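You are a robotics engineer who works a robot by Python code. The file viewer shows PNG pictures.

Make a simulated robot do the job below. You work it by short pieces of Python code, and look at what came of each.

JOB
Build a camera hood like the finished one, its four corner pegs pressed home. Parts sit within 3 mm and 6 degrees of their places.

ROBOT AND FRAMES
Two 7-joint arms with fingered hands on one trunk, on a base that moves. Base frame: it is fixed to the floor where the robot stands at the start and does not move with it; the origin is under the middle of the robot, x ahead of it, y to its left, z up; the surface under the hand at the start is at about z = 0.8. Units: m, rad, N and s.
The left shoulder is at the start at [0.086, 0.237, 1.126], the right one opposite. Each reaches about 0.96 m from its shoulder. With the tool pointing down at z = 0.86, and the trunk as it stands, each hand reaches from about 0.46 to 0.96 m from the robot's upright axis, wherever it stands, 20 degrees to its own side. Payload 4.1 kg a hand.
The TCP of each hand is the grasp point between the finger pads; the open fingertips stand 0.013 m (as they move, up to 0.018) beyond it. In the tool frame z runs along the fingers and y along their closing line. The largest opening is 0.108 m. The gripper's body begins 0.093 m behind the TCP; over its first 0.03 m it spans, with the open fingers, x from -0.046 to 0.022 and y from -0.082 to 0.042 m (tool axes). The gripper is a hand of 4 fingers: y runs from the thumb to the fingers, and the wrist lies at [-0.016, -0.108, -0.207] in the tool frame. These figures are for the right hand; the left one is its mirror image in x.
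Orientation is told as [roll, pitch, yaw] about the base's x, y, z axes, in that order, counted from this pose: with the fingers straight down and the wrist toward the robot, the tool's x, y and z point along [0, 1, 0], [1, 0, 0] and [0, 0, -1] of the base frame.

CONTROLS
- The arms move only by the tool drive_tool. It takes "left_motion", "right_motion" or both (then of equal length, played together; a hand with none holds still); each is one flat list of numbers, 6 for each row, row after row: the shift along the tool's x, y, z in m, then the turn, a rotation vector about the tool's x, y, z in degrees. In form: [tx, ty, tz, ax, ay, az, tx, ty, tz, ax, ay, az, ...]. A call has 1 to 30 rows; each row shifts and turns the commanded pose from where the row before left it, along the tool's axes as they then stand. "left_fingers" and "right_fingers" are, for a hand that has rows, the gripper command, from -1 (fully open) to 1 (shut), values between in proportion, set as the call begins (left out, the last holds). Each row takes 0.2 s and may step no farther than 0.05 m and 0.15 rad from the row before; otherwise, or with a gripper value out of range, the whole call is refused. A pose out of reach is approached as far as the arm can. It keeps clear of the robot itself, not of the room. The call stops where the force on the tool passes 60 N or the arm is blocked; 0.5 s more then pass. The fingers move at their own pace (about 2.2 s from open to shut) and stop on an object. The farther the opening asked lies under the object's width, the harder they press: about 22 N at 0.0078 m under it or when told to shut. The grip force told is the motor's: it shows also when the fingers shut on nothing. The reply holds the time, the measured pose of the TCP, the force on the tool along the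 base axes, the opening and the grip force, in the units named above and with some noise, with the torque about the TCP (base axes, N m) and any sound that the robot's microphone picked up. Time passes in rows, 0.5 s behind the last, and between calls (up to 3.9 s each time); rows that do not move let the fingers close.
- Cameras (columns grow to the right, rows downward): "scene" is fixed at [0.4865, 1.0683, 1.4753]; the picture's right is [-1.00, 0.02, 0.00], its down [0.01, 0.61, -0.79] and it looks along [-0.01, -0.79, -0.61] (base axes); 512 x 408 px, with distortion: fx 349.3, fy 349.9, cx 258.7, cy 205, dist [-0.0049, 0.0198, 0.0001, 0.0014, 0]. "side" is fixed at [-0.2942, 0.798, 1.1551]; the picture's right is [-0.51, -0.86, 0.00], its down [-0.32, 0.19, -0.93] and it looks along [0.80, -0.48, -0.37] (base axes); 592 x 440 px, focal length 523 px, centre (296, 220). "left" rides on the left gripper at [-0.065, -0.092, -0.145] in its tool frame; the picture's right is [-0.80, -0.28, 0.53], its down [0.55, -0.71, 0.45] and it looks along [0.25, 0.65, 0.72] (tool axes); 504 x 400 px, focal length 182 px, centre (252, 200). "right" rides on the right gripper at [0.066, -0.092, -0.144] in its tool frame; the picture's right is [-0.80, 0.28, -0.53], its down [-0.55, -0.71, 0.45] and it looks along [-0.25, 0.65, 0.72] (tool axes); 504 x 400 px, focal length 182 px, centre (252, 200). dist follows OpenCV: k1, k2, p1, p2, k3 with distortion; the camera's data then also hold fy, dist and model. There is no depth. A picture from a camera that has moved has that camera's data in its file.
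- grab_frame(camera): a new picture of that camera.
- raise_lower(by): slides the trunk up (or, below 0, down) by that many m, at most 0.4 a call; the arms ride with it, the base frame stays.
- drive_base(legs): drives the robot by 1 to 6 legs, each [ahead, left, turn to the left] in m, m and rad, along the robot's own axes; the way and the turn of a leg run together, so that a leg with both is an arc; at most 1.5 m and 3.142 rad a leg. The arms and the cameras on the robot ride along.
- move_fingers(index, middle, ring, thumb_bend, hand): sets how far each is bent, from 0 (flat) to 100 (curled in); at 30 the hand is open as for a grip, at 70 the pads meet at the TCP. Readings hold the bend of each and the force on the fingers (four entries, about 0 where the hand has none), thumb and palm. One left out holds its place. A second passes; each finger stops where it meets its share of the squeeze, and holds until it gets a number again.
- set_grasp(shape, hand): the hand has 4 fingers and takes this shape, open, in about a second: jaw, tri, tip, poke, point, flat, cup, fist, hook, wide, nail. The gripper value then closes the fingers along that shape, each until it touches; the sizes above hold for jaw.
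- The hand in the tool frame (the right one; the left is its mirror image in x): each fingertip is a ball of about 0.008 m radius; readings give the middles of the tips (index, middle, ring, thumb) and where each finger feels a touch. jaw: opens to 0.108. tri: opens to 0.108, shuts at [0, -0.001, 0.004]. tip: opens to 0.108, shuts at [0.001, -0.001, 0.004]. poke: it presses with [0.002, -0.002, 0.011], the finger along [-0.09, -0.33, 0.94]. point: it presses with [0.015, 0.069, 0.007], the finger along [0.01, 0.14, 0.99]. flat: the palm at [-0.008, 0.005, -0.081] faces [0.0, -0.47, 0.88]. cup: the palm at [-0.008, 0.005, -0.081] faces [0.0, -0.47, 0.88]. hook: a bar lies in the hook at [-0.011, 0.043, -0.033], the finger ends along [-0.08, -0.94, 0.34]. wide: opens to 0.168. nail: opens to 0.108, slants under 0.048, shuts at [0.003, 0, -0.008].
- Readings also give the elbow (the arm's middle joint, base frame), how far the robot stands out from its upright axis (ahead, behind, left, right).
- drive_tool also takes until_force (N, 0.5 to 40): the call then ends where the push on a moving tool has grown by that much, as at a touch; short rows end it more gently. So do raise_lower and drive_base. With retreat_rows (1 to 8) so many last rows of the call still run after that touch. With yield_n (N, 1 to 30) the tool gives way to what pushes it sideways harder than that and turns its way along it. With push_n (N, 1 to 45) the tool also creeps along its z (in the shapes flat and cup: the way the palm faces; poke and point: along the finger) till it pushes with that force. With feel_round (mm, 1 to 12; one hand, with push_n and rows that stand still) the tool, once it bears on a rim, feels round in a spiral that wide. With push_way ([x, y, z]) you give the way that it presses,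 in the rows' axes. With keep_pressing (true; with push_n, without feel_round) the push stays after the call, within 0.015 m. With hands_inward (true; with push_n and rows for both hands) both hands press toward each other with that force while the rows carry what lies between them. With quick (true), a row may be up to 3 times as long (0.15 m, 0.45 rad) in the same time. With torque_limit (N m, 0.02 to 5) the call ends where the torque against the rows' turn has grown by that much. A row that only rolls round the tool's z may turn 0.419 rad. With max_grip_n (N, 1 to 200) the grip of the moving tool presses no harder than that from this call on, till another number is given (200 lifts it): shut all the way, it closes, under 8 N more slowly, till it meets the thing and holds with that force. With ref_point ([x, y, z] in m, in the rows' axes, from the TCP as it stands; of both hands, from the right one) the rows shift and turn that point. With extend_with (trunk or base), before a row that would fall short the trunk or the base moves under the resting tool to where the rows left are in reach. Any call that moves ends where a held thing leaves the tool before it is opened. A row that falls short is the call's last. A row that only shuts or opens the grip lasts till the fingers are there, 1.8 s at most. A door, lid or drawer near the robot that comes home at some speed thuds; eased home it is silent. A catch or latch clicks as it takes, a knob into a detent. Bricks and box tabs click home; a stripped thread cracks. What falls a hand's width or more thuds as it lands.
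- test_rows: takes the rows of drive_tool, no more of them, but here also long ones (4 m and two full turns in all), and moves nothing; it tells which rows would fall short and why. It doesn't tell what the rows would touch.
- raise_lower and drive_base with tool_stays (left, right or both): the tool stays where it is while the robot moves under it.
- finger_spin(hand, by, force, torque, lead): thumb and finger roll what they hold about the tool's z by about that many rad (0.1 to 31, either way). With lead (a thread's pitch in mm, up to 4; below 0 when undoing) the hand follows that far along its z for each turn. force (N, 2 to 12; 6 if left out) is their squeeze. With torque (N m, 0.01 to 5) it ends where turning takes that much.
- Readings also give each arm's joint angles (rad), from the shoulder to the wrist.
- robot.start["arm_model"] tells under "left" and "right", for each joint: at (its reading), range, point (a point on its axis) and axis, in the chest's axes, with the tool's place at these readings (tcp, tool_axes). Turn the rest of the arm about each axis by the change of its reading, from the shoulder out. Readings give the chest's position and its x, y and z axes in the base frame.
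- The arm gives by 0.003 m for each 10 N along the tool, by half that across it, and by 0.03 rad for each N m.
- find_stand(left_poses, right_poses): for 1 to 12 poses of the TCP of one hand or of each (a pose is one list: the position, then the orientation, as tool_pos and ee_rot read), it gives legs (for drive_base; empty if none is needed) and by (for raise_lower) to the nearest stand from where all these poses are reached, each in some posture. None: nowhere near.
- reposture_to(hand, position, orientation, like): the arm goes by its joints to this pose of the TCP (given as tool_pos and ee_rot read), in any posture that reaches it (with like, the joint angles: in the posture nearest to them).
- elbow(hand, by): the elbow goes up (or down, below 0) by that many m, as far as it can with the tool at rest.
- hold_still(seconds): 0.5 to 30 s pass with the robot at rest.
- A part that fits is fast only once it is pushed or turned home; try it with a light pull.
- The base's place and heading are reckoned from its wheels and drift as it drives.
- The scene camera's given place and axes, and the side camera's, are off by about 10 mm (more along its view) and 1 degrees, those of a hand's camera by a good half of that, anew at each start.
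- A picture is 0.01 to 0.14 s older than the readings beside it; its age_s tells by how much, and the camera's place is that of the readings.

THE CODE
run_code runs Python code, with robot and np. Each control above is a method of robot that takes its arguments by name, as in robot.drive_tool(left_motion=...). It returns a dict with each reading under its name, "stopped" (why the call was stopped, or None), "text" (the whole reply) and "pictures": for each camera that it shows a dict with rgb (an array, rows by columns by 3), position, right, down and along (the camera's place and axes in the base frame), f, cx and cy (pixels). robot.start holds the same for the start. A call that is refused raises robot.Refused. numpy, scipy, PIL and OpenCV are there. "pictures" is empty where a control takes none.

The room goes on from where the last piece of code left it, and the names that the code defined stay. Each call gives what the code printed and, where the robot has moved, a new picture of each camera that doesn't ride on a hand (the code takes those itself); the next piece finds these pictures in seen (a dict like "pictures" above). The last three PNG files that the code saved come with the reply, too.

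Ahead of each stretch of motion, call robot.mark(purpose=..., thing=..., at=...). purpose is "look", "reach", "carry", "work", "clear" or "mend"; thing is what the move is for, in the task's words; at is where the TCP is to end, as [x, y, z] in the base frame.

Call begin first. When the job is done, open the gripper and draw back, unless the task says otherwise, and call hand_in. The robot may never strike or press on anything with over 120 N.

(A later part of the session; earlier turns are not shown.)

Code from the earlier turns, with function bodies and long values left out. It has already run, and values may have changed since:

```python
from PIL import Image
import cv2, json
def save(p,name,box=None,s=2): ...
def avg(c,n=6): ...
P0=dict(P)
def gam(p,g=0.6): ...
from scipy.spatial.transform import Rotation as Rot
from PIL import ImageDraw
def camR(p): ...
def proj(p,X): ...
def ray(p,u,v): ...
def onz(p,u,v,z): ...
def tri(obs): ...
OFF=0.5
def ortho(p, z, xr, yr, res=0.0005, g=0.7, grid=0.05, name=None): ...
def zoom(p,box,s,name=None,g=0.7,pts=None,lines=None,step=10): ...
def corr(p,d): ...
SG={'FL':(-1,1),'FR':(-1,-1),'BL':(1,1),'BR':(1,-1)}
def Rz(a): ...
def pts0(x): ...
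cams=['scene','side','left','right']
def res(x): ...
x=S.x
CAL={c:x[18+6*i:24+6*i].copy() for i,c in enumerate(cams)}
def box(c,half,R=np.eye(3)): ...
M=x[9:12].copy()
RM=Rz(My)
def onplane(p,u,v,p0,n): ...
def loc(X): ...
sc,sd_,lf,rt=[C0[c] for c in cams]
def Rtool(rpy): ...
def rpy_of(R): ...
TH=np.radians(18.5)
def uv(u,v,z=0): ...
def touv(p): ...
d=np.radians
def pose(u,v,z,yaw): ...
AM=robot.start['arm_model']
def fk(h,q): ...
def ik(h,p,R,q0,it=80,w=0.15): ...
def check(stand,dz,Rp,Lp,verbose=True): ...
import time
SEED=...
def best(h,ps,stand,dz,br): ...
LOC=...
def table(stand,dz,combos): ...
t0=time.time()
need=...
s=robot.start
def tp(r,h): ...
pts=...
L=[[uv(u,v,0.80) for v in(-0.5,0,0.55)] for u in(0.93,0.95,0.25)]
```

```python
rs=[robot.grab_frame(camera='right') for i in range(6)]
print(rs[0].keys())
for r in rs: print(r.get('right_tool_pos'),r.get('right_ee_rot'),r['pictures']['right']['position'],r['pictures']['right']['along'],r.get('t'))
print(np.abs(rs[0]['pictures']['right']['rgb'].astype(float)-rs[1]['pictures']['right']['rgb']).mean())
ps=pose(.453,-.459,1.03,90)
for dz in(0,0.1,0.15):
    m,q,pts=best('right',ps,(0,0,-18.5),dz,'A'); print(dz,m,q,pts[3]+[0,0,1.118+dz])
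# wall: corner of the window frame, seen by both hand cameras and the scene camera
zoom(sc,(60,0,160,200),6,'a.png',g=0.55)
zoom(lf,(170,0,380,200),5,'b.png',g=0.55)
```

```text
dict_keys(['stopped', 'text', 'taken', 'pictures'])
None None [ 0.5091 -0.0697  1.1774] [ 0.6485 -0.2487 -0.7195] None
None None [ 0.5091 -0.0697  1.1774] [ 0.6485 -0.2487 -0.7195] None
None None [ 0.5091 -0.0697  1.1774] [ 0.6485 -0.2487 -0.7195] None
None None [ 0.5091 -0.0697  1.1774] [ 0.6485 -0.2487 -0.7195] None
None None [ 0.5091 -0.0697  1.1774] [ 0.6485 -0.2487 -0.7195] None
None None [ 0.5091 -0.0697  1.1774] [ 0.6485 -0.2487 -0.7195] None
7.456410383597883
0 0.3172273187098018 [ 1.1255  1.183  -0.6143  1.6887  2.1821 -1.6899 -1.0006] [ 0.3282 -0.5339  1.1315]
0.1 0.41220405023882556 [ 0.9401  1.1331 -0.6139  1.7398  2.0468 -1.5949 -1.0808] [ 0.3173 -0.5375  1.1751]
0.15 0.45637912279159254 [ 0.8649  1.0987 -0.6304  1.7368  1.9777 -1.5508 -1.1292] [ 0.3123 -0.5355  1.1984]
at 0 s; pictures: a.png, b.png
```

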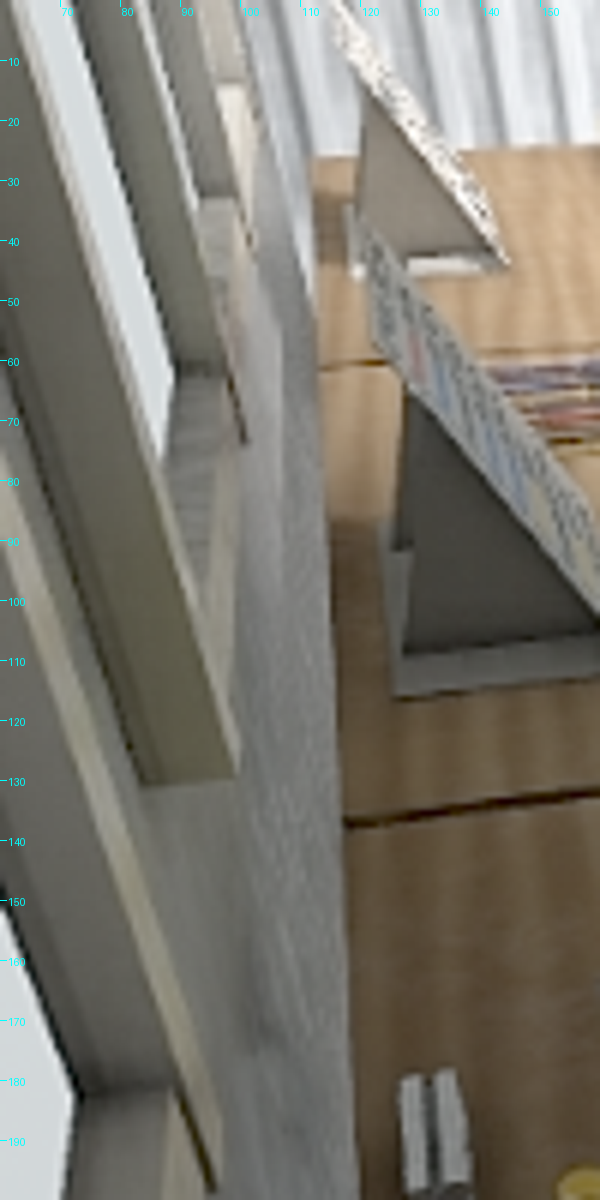

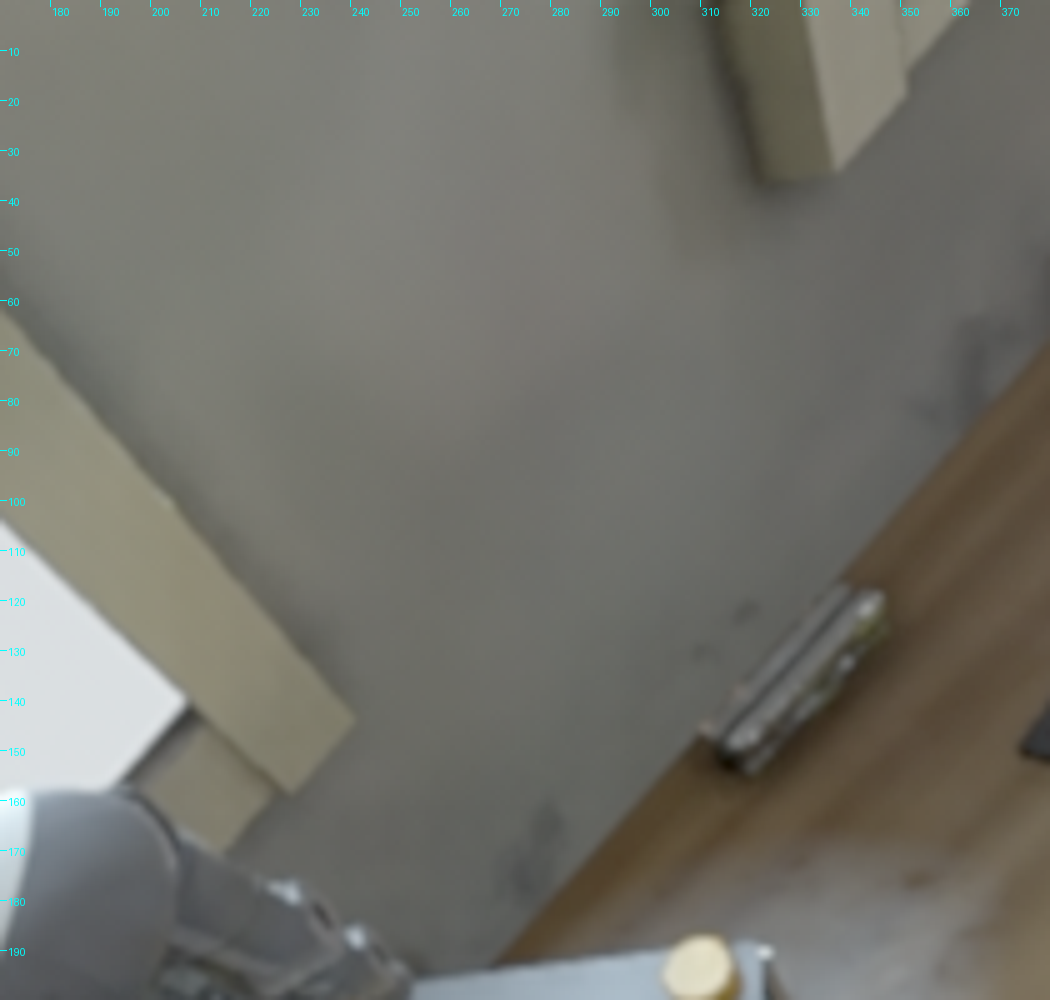

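```python
a=tri([(sc,99.7,129.5),(lf,337,34.3),(rt,240,75.7)]);print(a,touv(a[0]))
a=tri([(sc,83.3,130.5),(lf,322,36)]);print(a,touv(a[0]))
lib=r'''
from scipy.ndimage import map_coordinates
def rv(v): return Rot.from_rotvec(v).as_matrix()
def seg_box(c,h):
    E=[]
    for L in box(c,h):
        for i in range(len(L)-1): E.append([L[i],L[i+1]])
    return E
def profile(axis,l0,l1,slot=0.004):
    # 30x30 profile along a local axis (0 or 2), centred on it
    def P3(a,b,l): return [a,b,l] if axis==2 else [l,a,b]
    E=[];H=0.015
    for s in(-1,1):
        for t in(-1,1):
            for a,b in((H,H),(H,slot),(slot,H)): E.append([P3(s*a,t*b,l0),P3(s*a,t*b,l1)])
            for l in(l0,l1):
                E.append([P3(s*H,t*H,l),P3(s*H,t*slot,l)]);E.append([P3(s*H,t*H,l),P3(s*slot,t*H,l)])
    return E
def circle(c,r,n=16):
    a=np.linspace(0,2*np.pi,n+1); r=r*(1+0.667*(1/np.cos(np.pi/n)-1)); p=np.c_[c[0]+r*np.cos(a),c[1]+r*np.sin(a),np.full(n+1,c[2])]
    return [[p[i],p[i+1]] for i in range(n)]
def square(c,h):
    p=[np.array(c)+[a*h,b*h,0] for a,b in((-1,-1),(1,-1),(1,1),(-1,1),(-1,-1))]; return [[p[i],p[i+1]] for i in range(4)]
class Obj:
    def __init__(s,name,E,B,p,R,free=(0,1,5),hand=None,sig=(0.01,0.1)):
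        s.name=name;s.E=np.array(E,float);s.B=[(np.array(c,float),np.array(h,float)) for c,h in B];s.p=np.array(p,float);s.R=np.array(R,float);s.free=list(free);s.hand=hand;s.sig=sig
    def world(s,V,dx=None):
        p,R=s.p,s.R
        if dx is not None: p=p+dx[:3];R=rv(dx[3:])@R
        if s.hand:
            t,Rt=V['tool'][s.hand]; t,Rt=toW(V['stand'],t,Rt); return t+Rt@p,Rt@R
        return p,R
STAND={0:np.zeros(3)}   # reading frame -> world: x,y,angle about the pivot
PIV=np.array([0.35,0.264,0])
def toW(k,p,R=None,S=None):
    s=STAND[k] if S is None else S; Q=Rz(s[2]); p2=Q@(p-PIV)+PIV+[s[0],s[1],0]
    return p2 if R is None else (p2,Q@R)
def fromW(k,p,R=None):
    s=STAND[k]; Q=Rz(-s[2]); p2=Q@(np.array(p)-[s[0],s[1],0]-PIV)+PIV
    return p2 if R is None else (p2,Q@R)
def vcam(V,cal=None,S=None,dv=None):
    p=V['p']; c=CAL[V['cam']] if cal is None else cal
    q=corr(p,c+(V['dv'] if dv is None else dv))
    if V['cam'] in('left','right'):
        t,R=toW(V['stand'],q['position'],camR(q).T,S); q['position']=t; q['right'],q['down'],q['along']=R.T
    return q
def capsules(V):
    C=[]
    for h in('left','right'):
        t,R=toW(V['stand'],*V['tool'][h]); m=1 if h=='right' else -1; T=V['tips'][h]; W=lambda v:t+R@np.array(v,float)
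        for i in range(3):
            k=np.array([m*(0.012-0.021*i),0.030,-0.078]); tip=np.array(T[i]); mid=(k+tip)/2+[0,0.014,0]
            C+=[(W(tip),W(mid),0.0105),(W(mid),W(k),0.013)]
        tip=np.array(T[3]); k=np.array([m*-0.004,-0.035,-0.085]); mid=(k+tip)/2+[0,-0.006,0]
        C+=[(W(tip),W(mid),0.0125),(W(mid),W(k),0.019),(W([m*-0.012,0.012,-0.09]),W([m*-0.012,-0.075,-0.16]),0.036)]
        if V['cam']!=h:
            w=W([m*-0.016,-0.108,-0.207]); e=toW(V['stand'],V['elbow'][h]); sh=toW(V['stand'],V['sh'][h])
            C+=[(W([m*-0.012,-0.075,-0.16]),W([m*-0.016,-0.15,-0.26]),0.055),(W([m*-0.016,-0.14,-0.25]),e,0.06),(e-[0,0,0.04],e+[0,0,0.04],0.075),(e,sh,0.065)]
    return C
def visible(X,o,V,q,occ):
    c=q['position']; D=c-X; vis=np.ones(len(X),bool)
    for ob in occ:
        p,R=ob.world(V); Xl=(X-p)@R; Dl=D@R; Dl[np.abs(Dl)<1e-9]=1e-9
        m=-0.0002 if ob is o else 0.0008
        for bc,bh in ob.B:
            t1=(bc-bh-m-Xl)/Dl;t2=(bc+bh+m-Xl)/Dl; tn=np.minimum(t1,t2).max(1);tf=np.maximum(t1,t2).min(1)
            vis&=~((tn<tf)&(tf>(0 if ob is o else 0.0025/np.linalg.norm(D,axis=1)))&(tn<1))
    for a,b,r in V['caps']:
        u=b-a; w=X-a; A=(D*D).sum(1);B=D@u;Cc=u@u;Dd=(D*w).sum(1);E=w@u
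        s=np.clip((B*E-Cc*Dd)/np.maximum(A*Cc-B*B,1e-12),0,1); t=np.clip((B*s+E)/Cc,0,1); s=np.clip((B*t-Dd)/A,0,1)
        vis&=np.linalg.norm(w+D*s[:,None]-np.outer(t,u),axis=1)>r
    return vis
def samples(o,V,occ,sp=2.0):
    q=vcam(V); p,R=o.world(V); A=proj(q,o.E[:,0]@R.T+p);B=proj(q,o.E[:,1]@R.T+p); XL=[];N=[];ID=[]
    for i,(e,a,b) in enumerate(zip(o.E,A,B)):
        L=np.linalg.norm(b-a)
        if L<1.0 or min(a.min(),b.min())<-2000 or L>1500: continue
        n=max(1,int((L-2)/sp)); t=(np.arange(n)+0.5)/n; t=0.5+(t-0.5)*max(L-2,0)/L
        XL.append(e[0]+np.outer(t,e[1]-e[0])); dd=(b-a)/L; N.append(np.tile([-dd[1],dd[0]],(n,1))); ID+=[i]*n
    if not XL: return None
    XL=np.vstack(XL);N=np.vstack(N);ID=np.array(ID);X=XL@R.T+p;U=proj(q,X);H,W=V['img'].shape[:2]
    ok=(U[:,0]>3)&(U[:,1]>3)&(U[:,0]<W-3)&(U[:,1]<H-3)&visible(X,o,V,q,occ)
    return XL[ok],U[ok],N[ok],ID[ok]
def match(o,V,occ,w):
    s=samples(o,V,occ)
    if s is None or len(s[0])==0: return None
    XL,U,N,ID=s; T=np.c_[N[:,1],-N[:,0]]; ts=np.arange(-w-1,w+1.01,0.25); pr=0
    for a in(-1,0,1):
        Q=U[:,None]+N[:,None]*ts[None,:,None]+a*T[:,None]-OFF
        pr=pr+cv2.remap(V['img'],Q[...,0].astype(np.float32),Q[...,1].astype(np.float32),cv2.INTER_CUBIC)/3
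    G=np.linalg.norm(pr[:,4:]-pr[:,:-4],axis=2)/1.73; tg=ts[2:-2]
    pk=np.zeros_like(G,bool); pk[:,1:-1]=(G[:,1:-1]>G[:,:-2])&(G[:,1:-1]>=G[:,2:])
    sc_=np.where(pk,np.sqrt(G)*np.exp(-0.5*(tg/w)**2*1.5),0); k=sc_.argmax(1); i=np.arange(len(k)); ok=(sc_[i,k]>0)&(G[i,k]>3.5); k=np.clip(k,1,len(tg)-2)
    g0,g1,g2=G[i,k-1],G[i,k],G[i,k+1]; off=tg[k]+0.25*0.5*(g0-g2)/np.minimum(g0-2*g1+g2,-1e-6); ok&=np.abs(off)<=w+0.3
    cnt=np.bincount(ID)[ID]; wt=np.clip(g1/14,0,1)/np.sqrt(1+cnt/5)
    if ok.sum()==0: return None
    return XL[ok],(U+N*off[:,None])[ok],N[ok],wt[ok],ID[ok]
def fit(objs,views,cal=(),stands=(),dv=False,ws=(2.5,1.6,1.2,1.0),fixed=(),pts=(),quiet=False):
    # objs: free objects; fixed: matched, not moved
    idx={};n=0
    for o in objs: idx[o]=n;n+=6
    for c in cal: idx[c]=n;n+=6
    for k in stands: idx[('s',k)]=n;n+=3
    if dv:
        for V in views:
            if V['cam'] in('left','right'): idx[id(V)]=n;n+=6
    start={o:(o.p.copy(),o.R.copy()) for o in objs}
    for w in ws:
        Ms=[]
        for V in views:
            V['caps']=capsules(V)
            for o in list(objs)+list(fixed):
                if o in V['objs']:
                    m=match(o,V,V['objs'],w)
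                    if m is not None: Ms.append((V,o,m))
        Ms+=list(pts)
        for it in range(3):
            Hh=np.zeros((n,n));g=np.zeros(n);rs=[]
            for V,o,(XL,U,N,wt,ID) in Ms:
                def f(dx=None,cal_=None,S=None,dv_=None):
                    p,R=o.world(V,dx); return ((proj(vcam(V,cal_,None if o.hand and V['cam'] in('left','right') else S,dv_),XL@R.T+p)-U)*N).sum(1)
                r=f(); J=[];I=[];e=1e-5;I6=np.eye(6)*e
                if o in idx:
                    for j in o.free: J.append((f(dx=I6[j])-r)/e);I.append(idx[o]+j)
                if V['cam'] in idx:
                    for j in range(6): J.append((f(cal_=CAL[V['cam']]+I6[j])-r)/e);I.append(idx[V['cam']]+j)
                if ('s',V['stand']) in idx and V['cam'] in('left','right') and not o.hand:
                    for j in range(3): J.append((f(S=STAND[V['stand']]+I6[j,:3])-r)/e);I.append(idx[('s',V['stand'])]+j)
                if id(V) in idx and o.hand!=V['cam']:
                    for j in range(6): J.append((f(dv_=V['dv']+I6[j])-r)/e);I.append(idx[id(V)]+j)
                rs.append(r)
                if not J: continue
                J=np.array(J).T; W=(wt/0.4)**2/(1+(r/(0.35*w))**2)
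                Hh[np.ix_(I,I)]+=J.T@(J*W[:,None]); g[I]+=J.T@(W*r)
            def prior(i,val,sig):
                I=np.arange(i,i+len(val)); Hh[I,I]+=1/np.array(sig)**2; g[I]+=np.array(val)/np.array(sig)**2
            for o in objs: prior(idx[o],np.r_[o.p-start[o][0],Rot.from_matrix(o.R@start[o][1].T).as_rotvec()],o.sig if len(o.sig)==6 else [o.sig[0]]*3+[o.sig[1]]*3)
            for c in cal: k=1 if c in('scene','side') else 0.55; prior(idx[c],CAL[c],k*np.array([.006,.006,.01,.012,.012,.012]))
            for k in stands: prior(idx[('s',k)],STAND[k],[0.03,0.03,0.05])
            if dv:
                for V in views:
                    if id(V) in idx: prior(idx[id(V)],V['dv'],DVS)
            x=-np.linalg.solve(Hh,g)
            for o in objs: dx=x[idx[o]:idx[o]+6];o.p=o.p+dx[:3];o.R=rv(dx[3:])@o.R
            for c in cal: CAL[c]=CAL[c]+x[idx[c]:idx[c]+6]
            for k in stands: STAND[k]=STAND[k]+x[idx[('s',k)]:idx[('s',k)]+3]
            if dv:
                for V in views:
                    if id(V) in idx: V['dv']=V['dv']+x[idx[id(V)]:idx[id(V)]+6]
    sd=np.sqrt(np.diag(np.linalg.inv(Hh)))
    for o in objs: o.sd=sd[idx[o]:idx[o]+6]
    if not quiet:
        print('rms px %.2f n %d'%(np.sqrt(np.mean(np.concatenate(rs)**2)),len(np.concatenate(rs))))
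        for o in objs:
            if o.hand: print(o.name,'in hand',o.p*1000,'sd',np.round(o.sd[o.free]*1000,2))
            else: print(o.name.ljust(7),'uvz',np.round(touv(o.p)*1000,1),'rpy',np.round(np.degrees(Rot.from_matrix(Rz(-TH)@o.R).as_euler('xyz')),2),'sd',np.round(o.sd[o.free]*1000,2))
        for c in cal: print(c,CAL[c]*1000,'sd',np.round(sd[idx[c]:idx[c]+6]*1000,2))
        for k in stands: print('stand',k,STAND[k]*1000,'sd',np.round(sd[idx[('s',k)]:idx[('s',k)]+3]*1000,2))
    return Ms
DVS=[0.0002]*3+[0.001]*3
def show(V,objs,name,s=None,bx=None,g=0.65,pad=14,size=1100):
    V['caps']=capsules(V); Ss=[samples(o,V,V['objs'],1.0) for o in objs if o in V['objs']]; Ss=[x for x in Ss if x is not None and len(x[0])]
    H,W=V['img'].shape[:2]
    if bx is None:
        if not Ss: bx=(0,0,W,H)
        else:
            U=np.vstack([x[1] for x in Ss]); bx=(max(0,int(U[:,0].min()-pad)),max(0,int(U[:,1].min()-pad)),min(W,int(U[:,0].max()+pad)),min(H,int(U[:,1].max()+pad)))
    if s is None: s=max(1,min(12,size//max(bx[2]-bx[0],bx[3]-bx[1])))
    im=zoom(V['p'],bx,s,g=g,step=20); dr=ImageDraw.Draw(im)
    for x in Ss:
        for u,v in x[1]: a,b=(u-bx[0])*s,(v-bx[1])*s; dr.rectangle([a-0.5,b-0.5,a+0.5,b+0.5],fill=(0,255,0))
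    if name: im.save(name)
    return im
def tile(ims,name):
    W=sum(i.width for i in ims);H=max(i.height for i in ims);o=Image.new('RGB',(W,H));x=0
    for i in ims: o.paste(i,(x,0));x+=i.width
    o.save(name)
def mkview(c,p,r):
    ch=np.array(r['chest position']);ax=np.array(r['chest axes']).T
    V=dict(cam=c,p=p,img=(255*(p['f64']/255)**0.7).astype(np.float32),stand=K,dv=np.zeros(6),objs=list(SCENE),
      tool={h:tp(r,h) for h in('left','right')},tips={h:np.array(r[h+'_fingertips']) for h in('left','right')},
      elbow={h:np.array(r[h+'_elbow']) for h in('left','right')},sh={h:ch+ax@[0.082,0.236*(1 if h=='left' else -1),0.008] for h in('left','right')})
    VIEWS.append(V); return V
def look(*cs,n=6): return [mkview(c,avg(c,n),LAST) for c in cs]
'''
exec(lib); K=0; VIEWS=[]; LAST=robot.start
ZT=0.80
def plateE(h=0.102,t=0.012,pk=0.0105,pockets=True):
    E=[]
    for k in range(4):
        Q=Rz(k*np.pi/2)
        for z in(0,-t): E.append([Q@[h,-h+0.007,z],Q@[h,h-0.007,z]])
        if pockets: E+=square(Q@[0.07,0.07,0],pk)
    return E
plate=Obj('plate',plateE(),[([0,0,-0.006],[0.102,0.102,0.006])],x[1:4],Rz(x[4]),free=(0,1,2,5))
lid=Obj('lid',square([0,0,0],0.085)+sum([circle([a*.07,b*.07,0],0.0055,8) for a,b in SG.values()],[]),[([0,0,-0.0015],[0.085,0.085,0.0015]),([0,0,0.01],[0.026,0.026,0.01])],x[5:8],Rz(x[8]),free=(0,1,2,5))
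def mkrail(n,px,py,a): return Obj(n,profile(0,-0.0545,0.0545),[([0,0,0],[0.0545,0.015,0.015])],[px,py,0.816],Rz(d(a)),free=(0,1,2,5))
RL={n:mkrail(n,*v) for n,v in dict(R1=(.650,.657,109.5),R2=(.518,.672,102),R3=(.558,.552,16),R4=(.357,.635,19.5),R5=(.197,.598,21),R6=(.463,.035,16),R7=(.617,-.108,104),R8=(.88,.14,109)).items()}
def mkpost(n,p,R): return Obj(n,profile(2,-0.15,0),[([0,0,-0.075],[0.015,0.015,0.075])],p,R,free=(0,1,2,5))
PS=[mkpost('post%d'%i,uv(.513-0.06*i,-.4595,0.962),Rz(TH)) for i in range(4)]
def mkpanel(n,p,R): return Obj(n,seg_box([0,0,-0.05],[0.061,0.0025,0.05]),[([0,0,-0.05],[0.061,0.0025,0.05])],p,R,free=(0,1,2,5))
PN={n:mkpanel(n,uv(.391,-.2105-0.048*i,0.905),Rz(TH)) for i,n in enumerate(['k1','k2','red','white'])}
E=plateE(pockets=False);B=[([0,0,-0.006],[0.102,0.102,0.006]),([0,0,0.077],[0.0845,0.0845,0.077])]
for a,b in SG.values(): E+=[np.array(e)+[a*.07,b*.07,0] for e in profile(2,0,0.15)[:] if abs(e[0][2]-e[1][2])>0.1]
E+=square([0,0,0.1535],0.085)
model=Obj('model',E,B,np.r_[M[:2],0.8145],RM,free=(0,1,2,5))
SCENE=[plate,lid,model]+list(RL.values())+PS+list(PN.values())
V0={c:mkview(c,P0[c],robot.start) for c in cams}
show(V0['side'],SCENE,'a.png',s=3,bx=(50,80,570,370));show(V0['scene'],SCENE,'b.png',s=4,bx=(110,100,430,380));show(V0['right'],SCENE,'c.png',s=4,bx=(0,80,350,400))
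```

```text
(array([1.0008, 0.0074, 0.9717]), [array([-0. ,  0.1]), array([0.2, 0.1]), array([ 0.1, -0.3])]) [ 0.9514 -0.3105  0.9717]
(array([1.0489, 0.0198, 0.9728]), [array([0.1, 0.3]), array([-0. , -0.5])]) [ 1.001  -0.314   0.9728]
at 0 s; pictures: a.png, b.png, c.png
```

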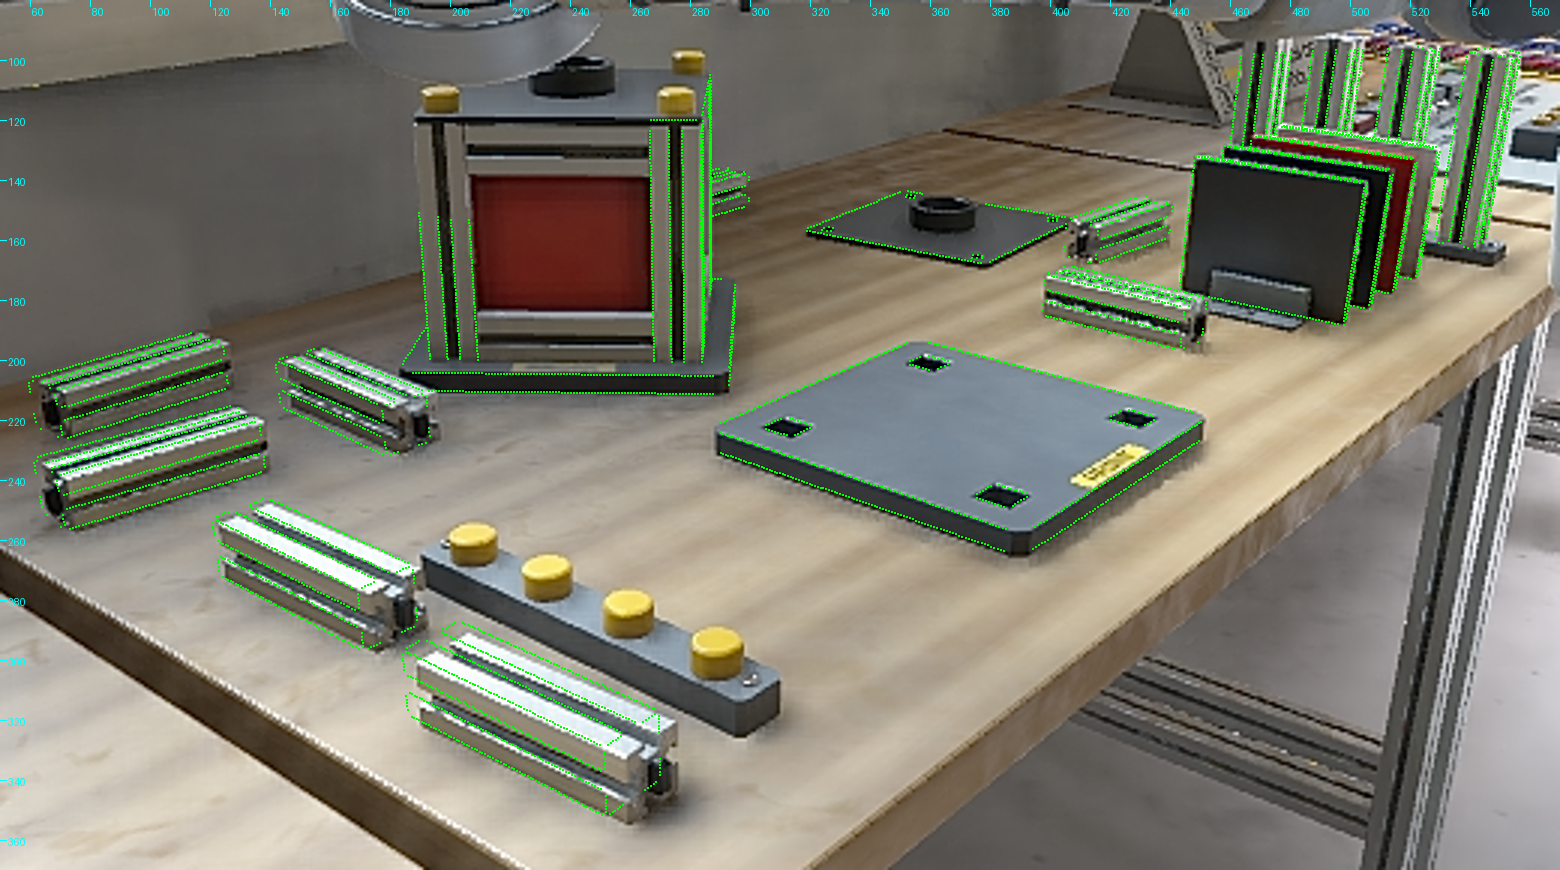

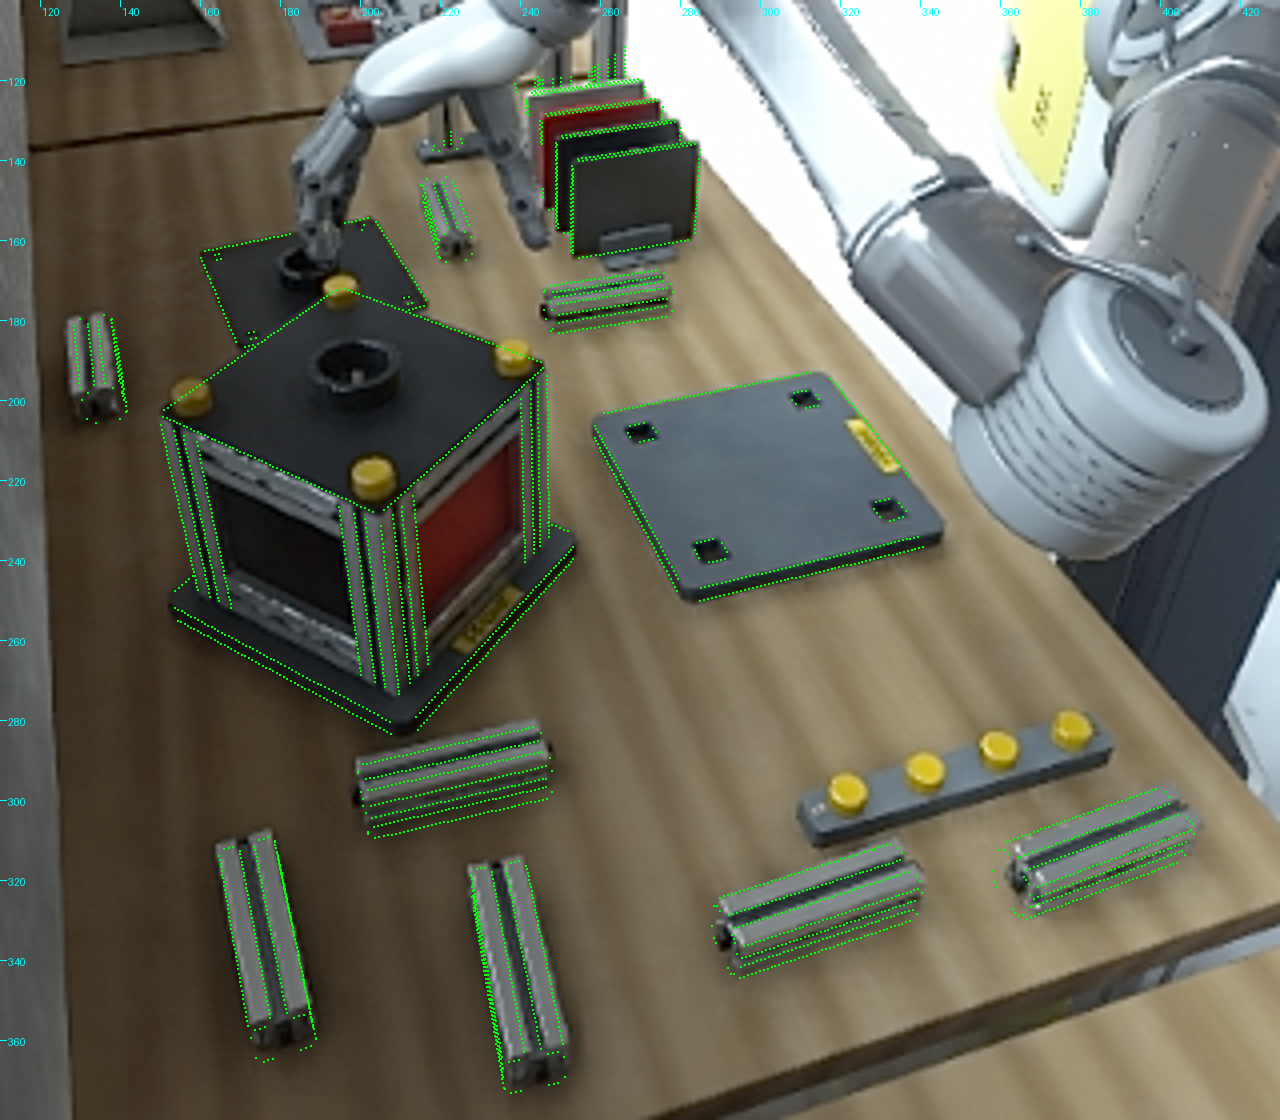

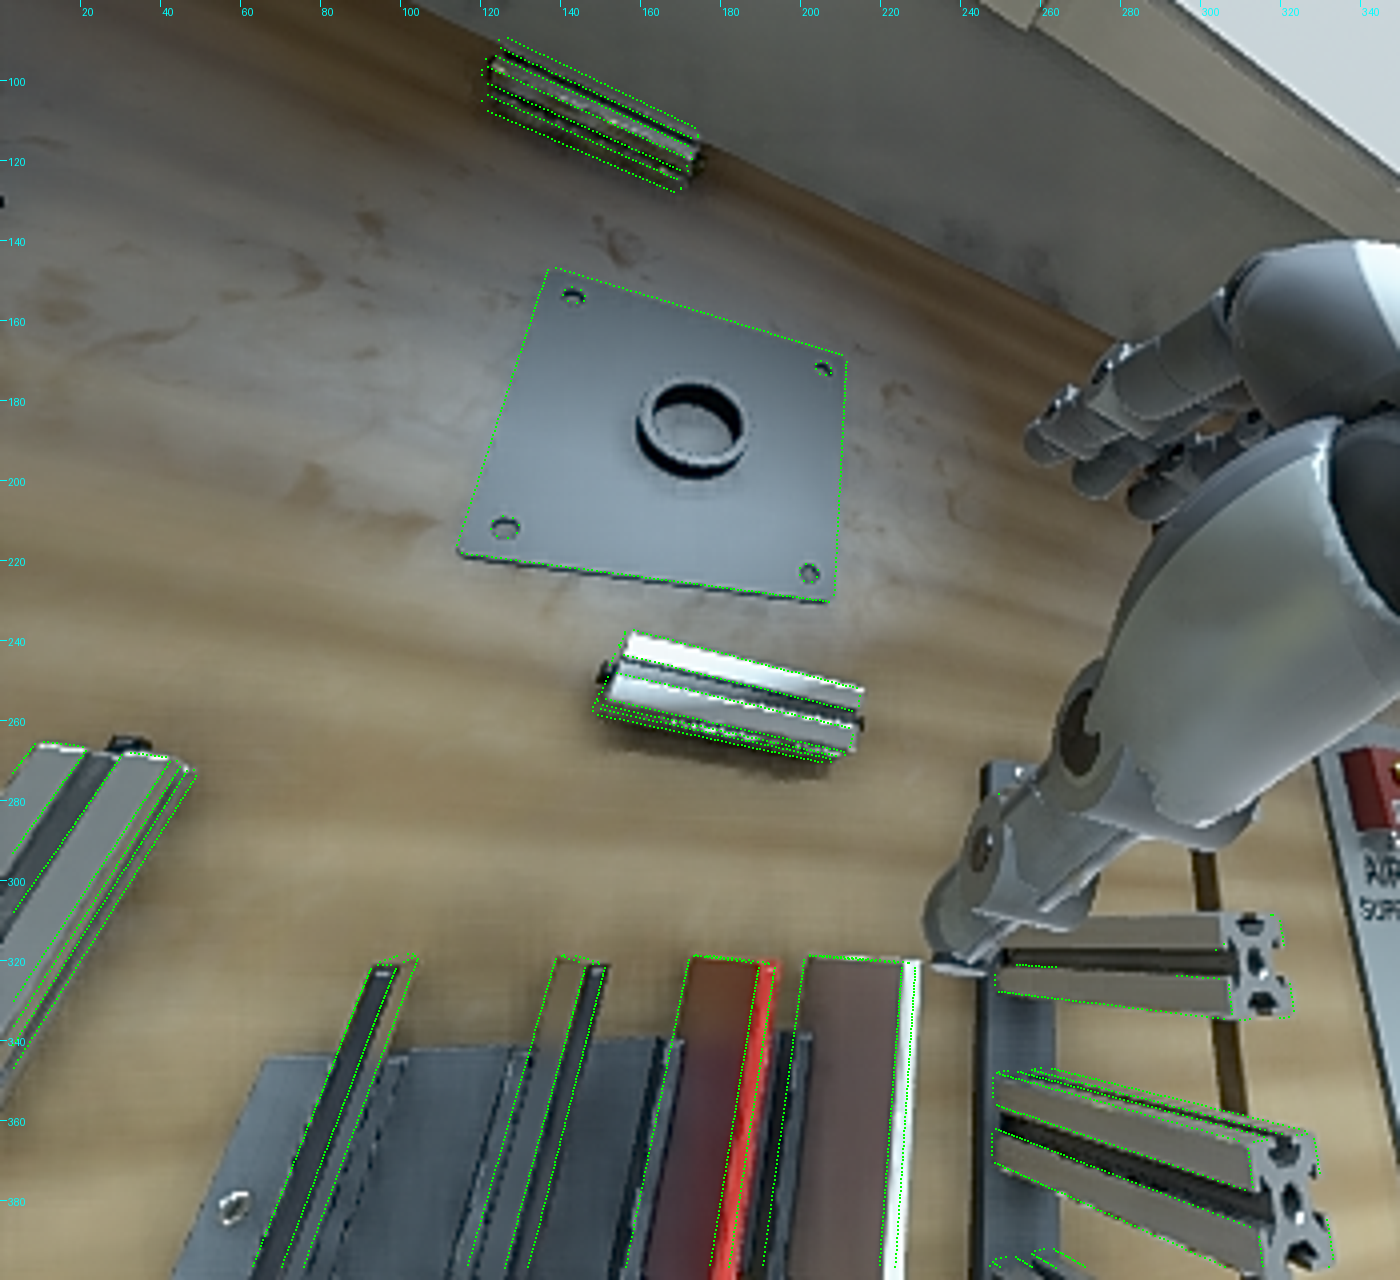

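```python
RL['R5'].p+=uv(-0.006,-0.001);RL['R4'].p+=uv(-0.003,0);RL['R1'].p+=uv(-0.001,-0.003);RL['R3'].p+=uv(-0.002,-0.001);RL['R2'].p+=uv(-.001,-.001)
t0=time.time()
Ms=fit(SCENE,list(V0.values()),cal=cams,ws=(2.5,2.0,1.6,1.2,1.0))
print(time.time()-t0)
show(V0['side'],SCENE,'a.png',s=3,bx=(50,80,570,370));show(V0['scene'],SCENE,'b.png',s=4,bx=(110,100,430,380));show(V0['left'],SCENE,'c.png',s=3,bx=(150,80,504,400))
```

```text
rms px 0.40 n 8170
plate   uvz [417.1 140.9 817.1] rpy [0.   0.   0.17] sd [1.7  1.64 1.72 3.19]
lid     uvz [ 690.8 -249.3  806.1] rpy [0.   0.   5.46] sd [1.82 1.77 1.76 3.49]
model   uvz [711.4 155.1 817.3] rpy [  0.     0.   -50.37] sd [1.73 1.65 1.73 2.94]
R1      uvz [825.  414.  816.5] rpy [ 0.    0.   92.33] sd [2.05 1.72 1.76 4.94]
R2      uvz [703.3 471.9 816.7] rpy [ 0.    0.   85.66] sd [2.06 1.65 1.76 4.51]
R3      uvz [704.  343.6 817.5] rpy [ 0.    0.   -2.28] sd [1.91 1.65 1.74 5.93]
R4      uvz [537.8 488.4 816.2] rpy [0.   0.   2.62] sd [2.04 1.67 1.77 4.46]
R5      uvz [370.  505.1 815.8] rpy [0.   0.   4.16] sd [2.   1.8  1.79 4.16]
R6      uvz [ 451.3 -116.2  815.8] rpy [ 0.    0.   -0.05] sd [1.78 1.61 1.73 4.66]
R7      uvz [ 552.5 -301.   816. ] rpy [ 0.   0.  86.8] sd [1.91 1.68 1.77 4.9 ]
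R8      uvz [ 885.7 -148.4  816.2] rpy [ 0.    0.   90.33] sd [1.77 1.98 1.8  6.88]
post0   uvz [ 512.9 -459.   959.3] rpy [0.  0.  0.4] sd [ 2.37  2.1   2.45 23.14]
post1   uvz [ 453.5 -461.6  958.3] rpy [ 0.    0.   -0.42] sd [ 2.2   1.84  1.96 13.36]
post2   uvz [ 393.1 -461.2  959. ] rpy [0.   0.   0.03] sd [2.2  1.72 1.86 9.12]
post3   uvz [ 333.7 -459.8  962.8] rpy [0.  0.  4.3] sd [ 2.24  1.75  1.83 16.39]
k1      uvz [ 391.6 -211.6  905.4] rpy [ 0.    0.   -0.19] sd [1.87 1.62 1.76 6.57]
k2      uvz [ 391.5 -259.2  905.4] rpy [0.   0.   0.26] sd [1.93 1.62 1.77 7.48]
red     uvz [ 392.  -306.9  905.7] rpy [ 0.    0.   -0.08] sd [1.98 1.64 1.78 8.02]
white   uvz [ 391.8 -355.5  905.2] rpy [0.  0.  0.2] sd [2.05 1.67 1.8  8.92]
scene [ 1.2872 -3.885  -9.1455 -3.1192  3.8374 18.5273] sd [2.91 2.05 1.85 1.24 2.25 1.9 ]
side [-0.7552  0.4845  0.9751  3.8955  2.046   4.3424] sd [3.02 1.88 1.94 1.04 2.52 1.29]
left [-3.3336 -2.2077 -2.3275 -3.7435  7.6306  0.7745] sd [1.67 1.64 1.82 2.   1.79 2.03]
right [ -3.0915   5.5602   2.819   -4.5019   0.4993 -10.3454] sd [1.65 1.73 1.95 1.83 1.87 2.24]
7.018484830856323
at 0 s; pictures: a.png, b.png, c.png
```

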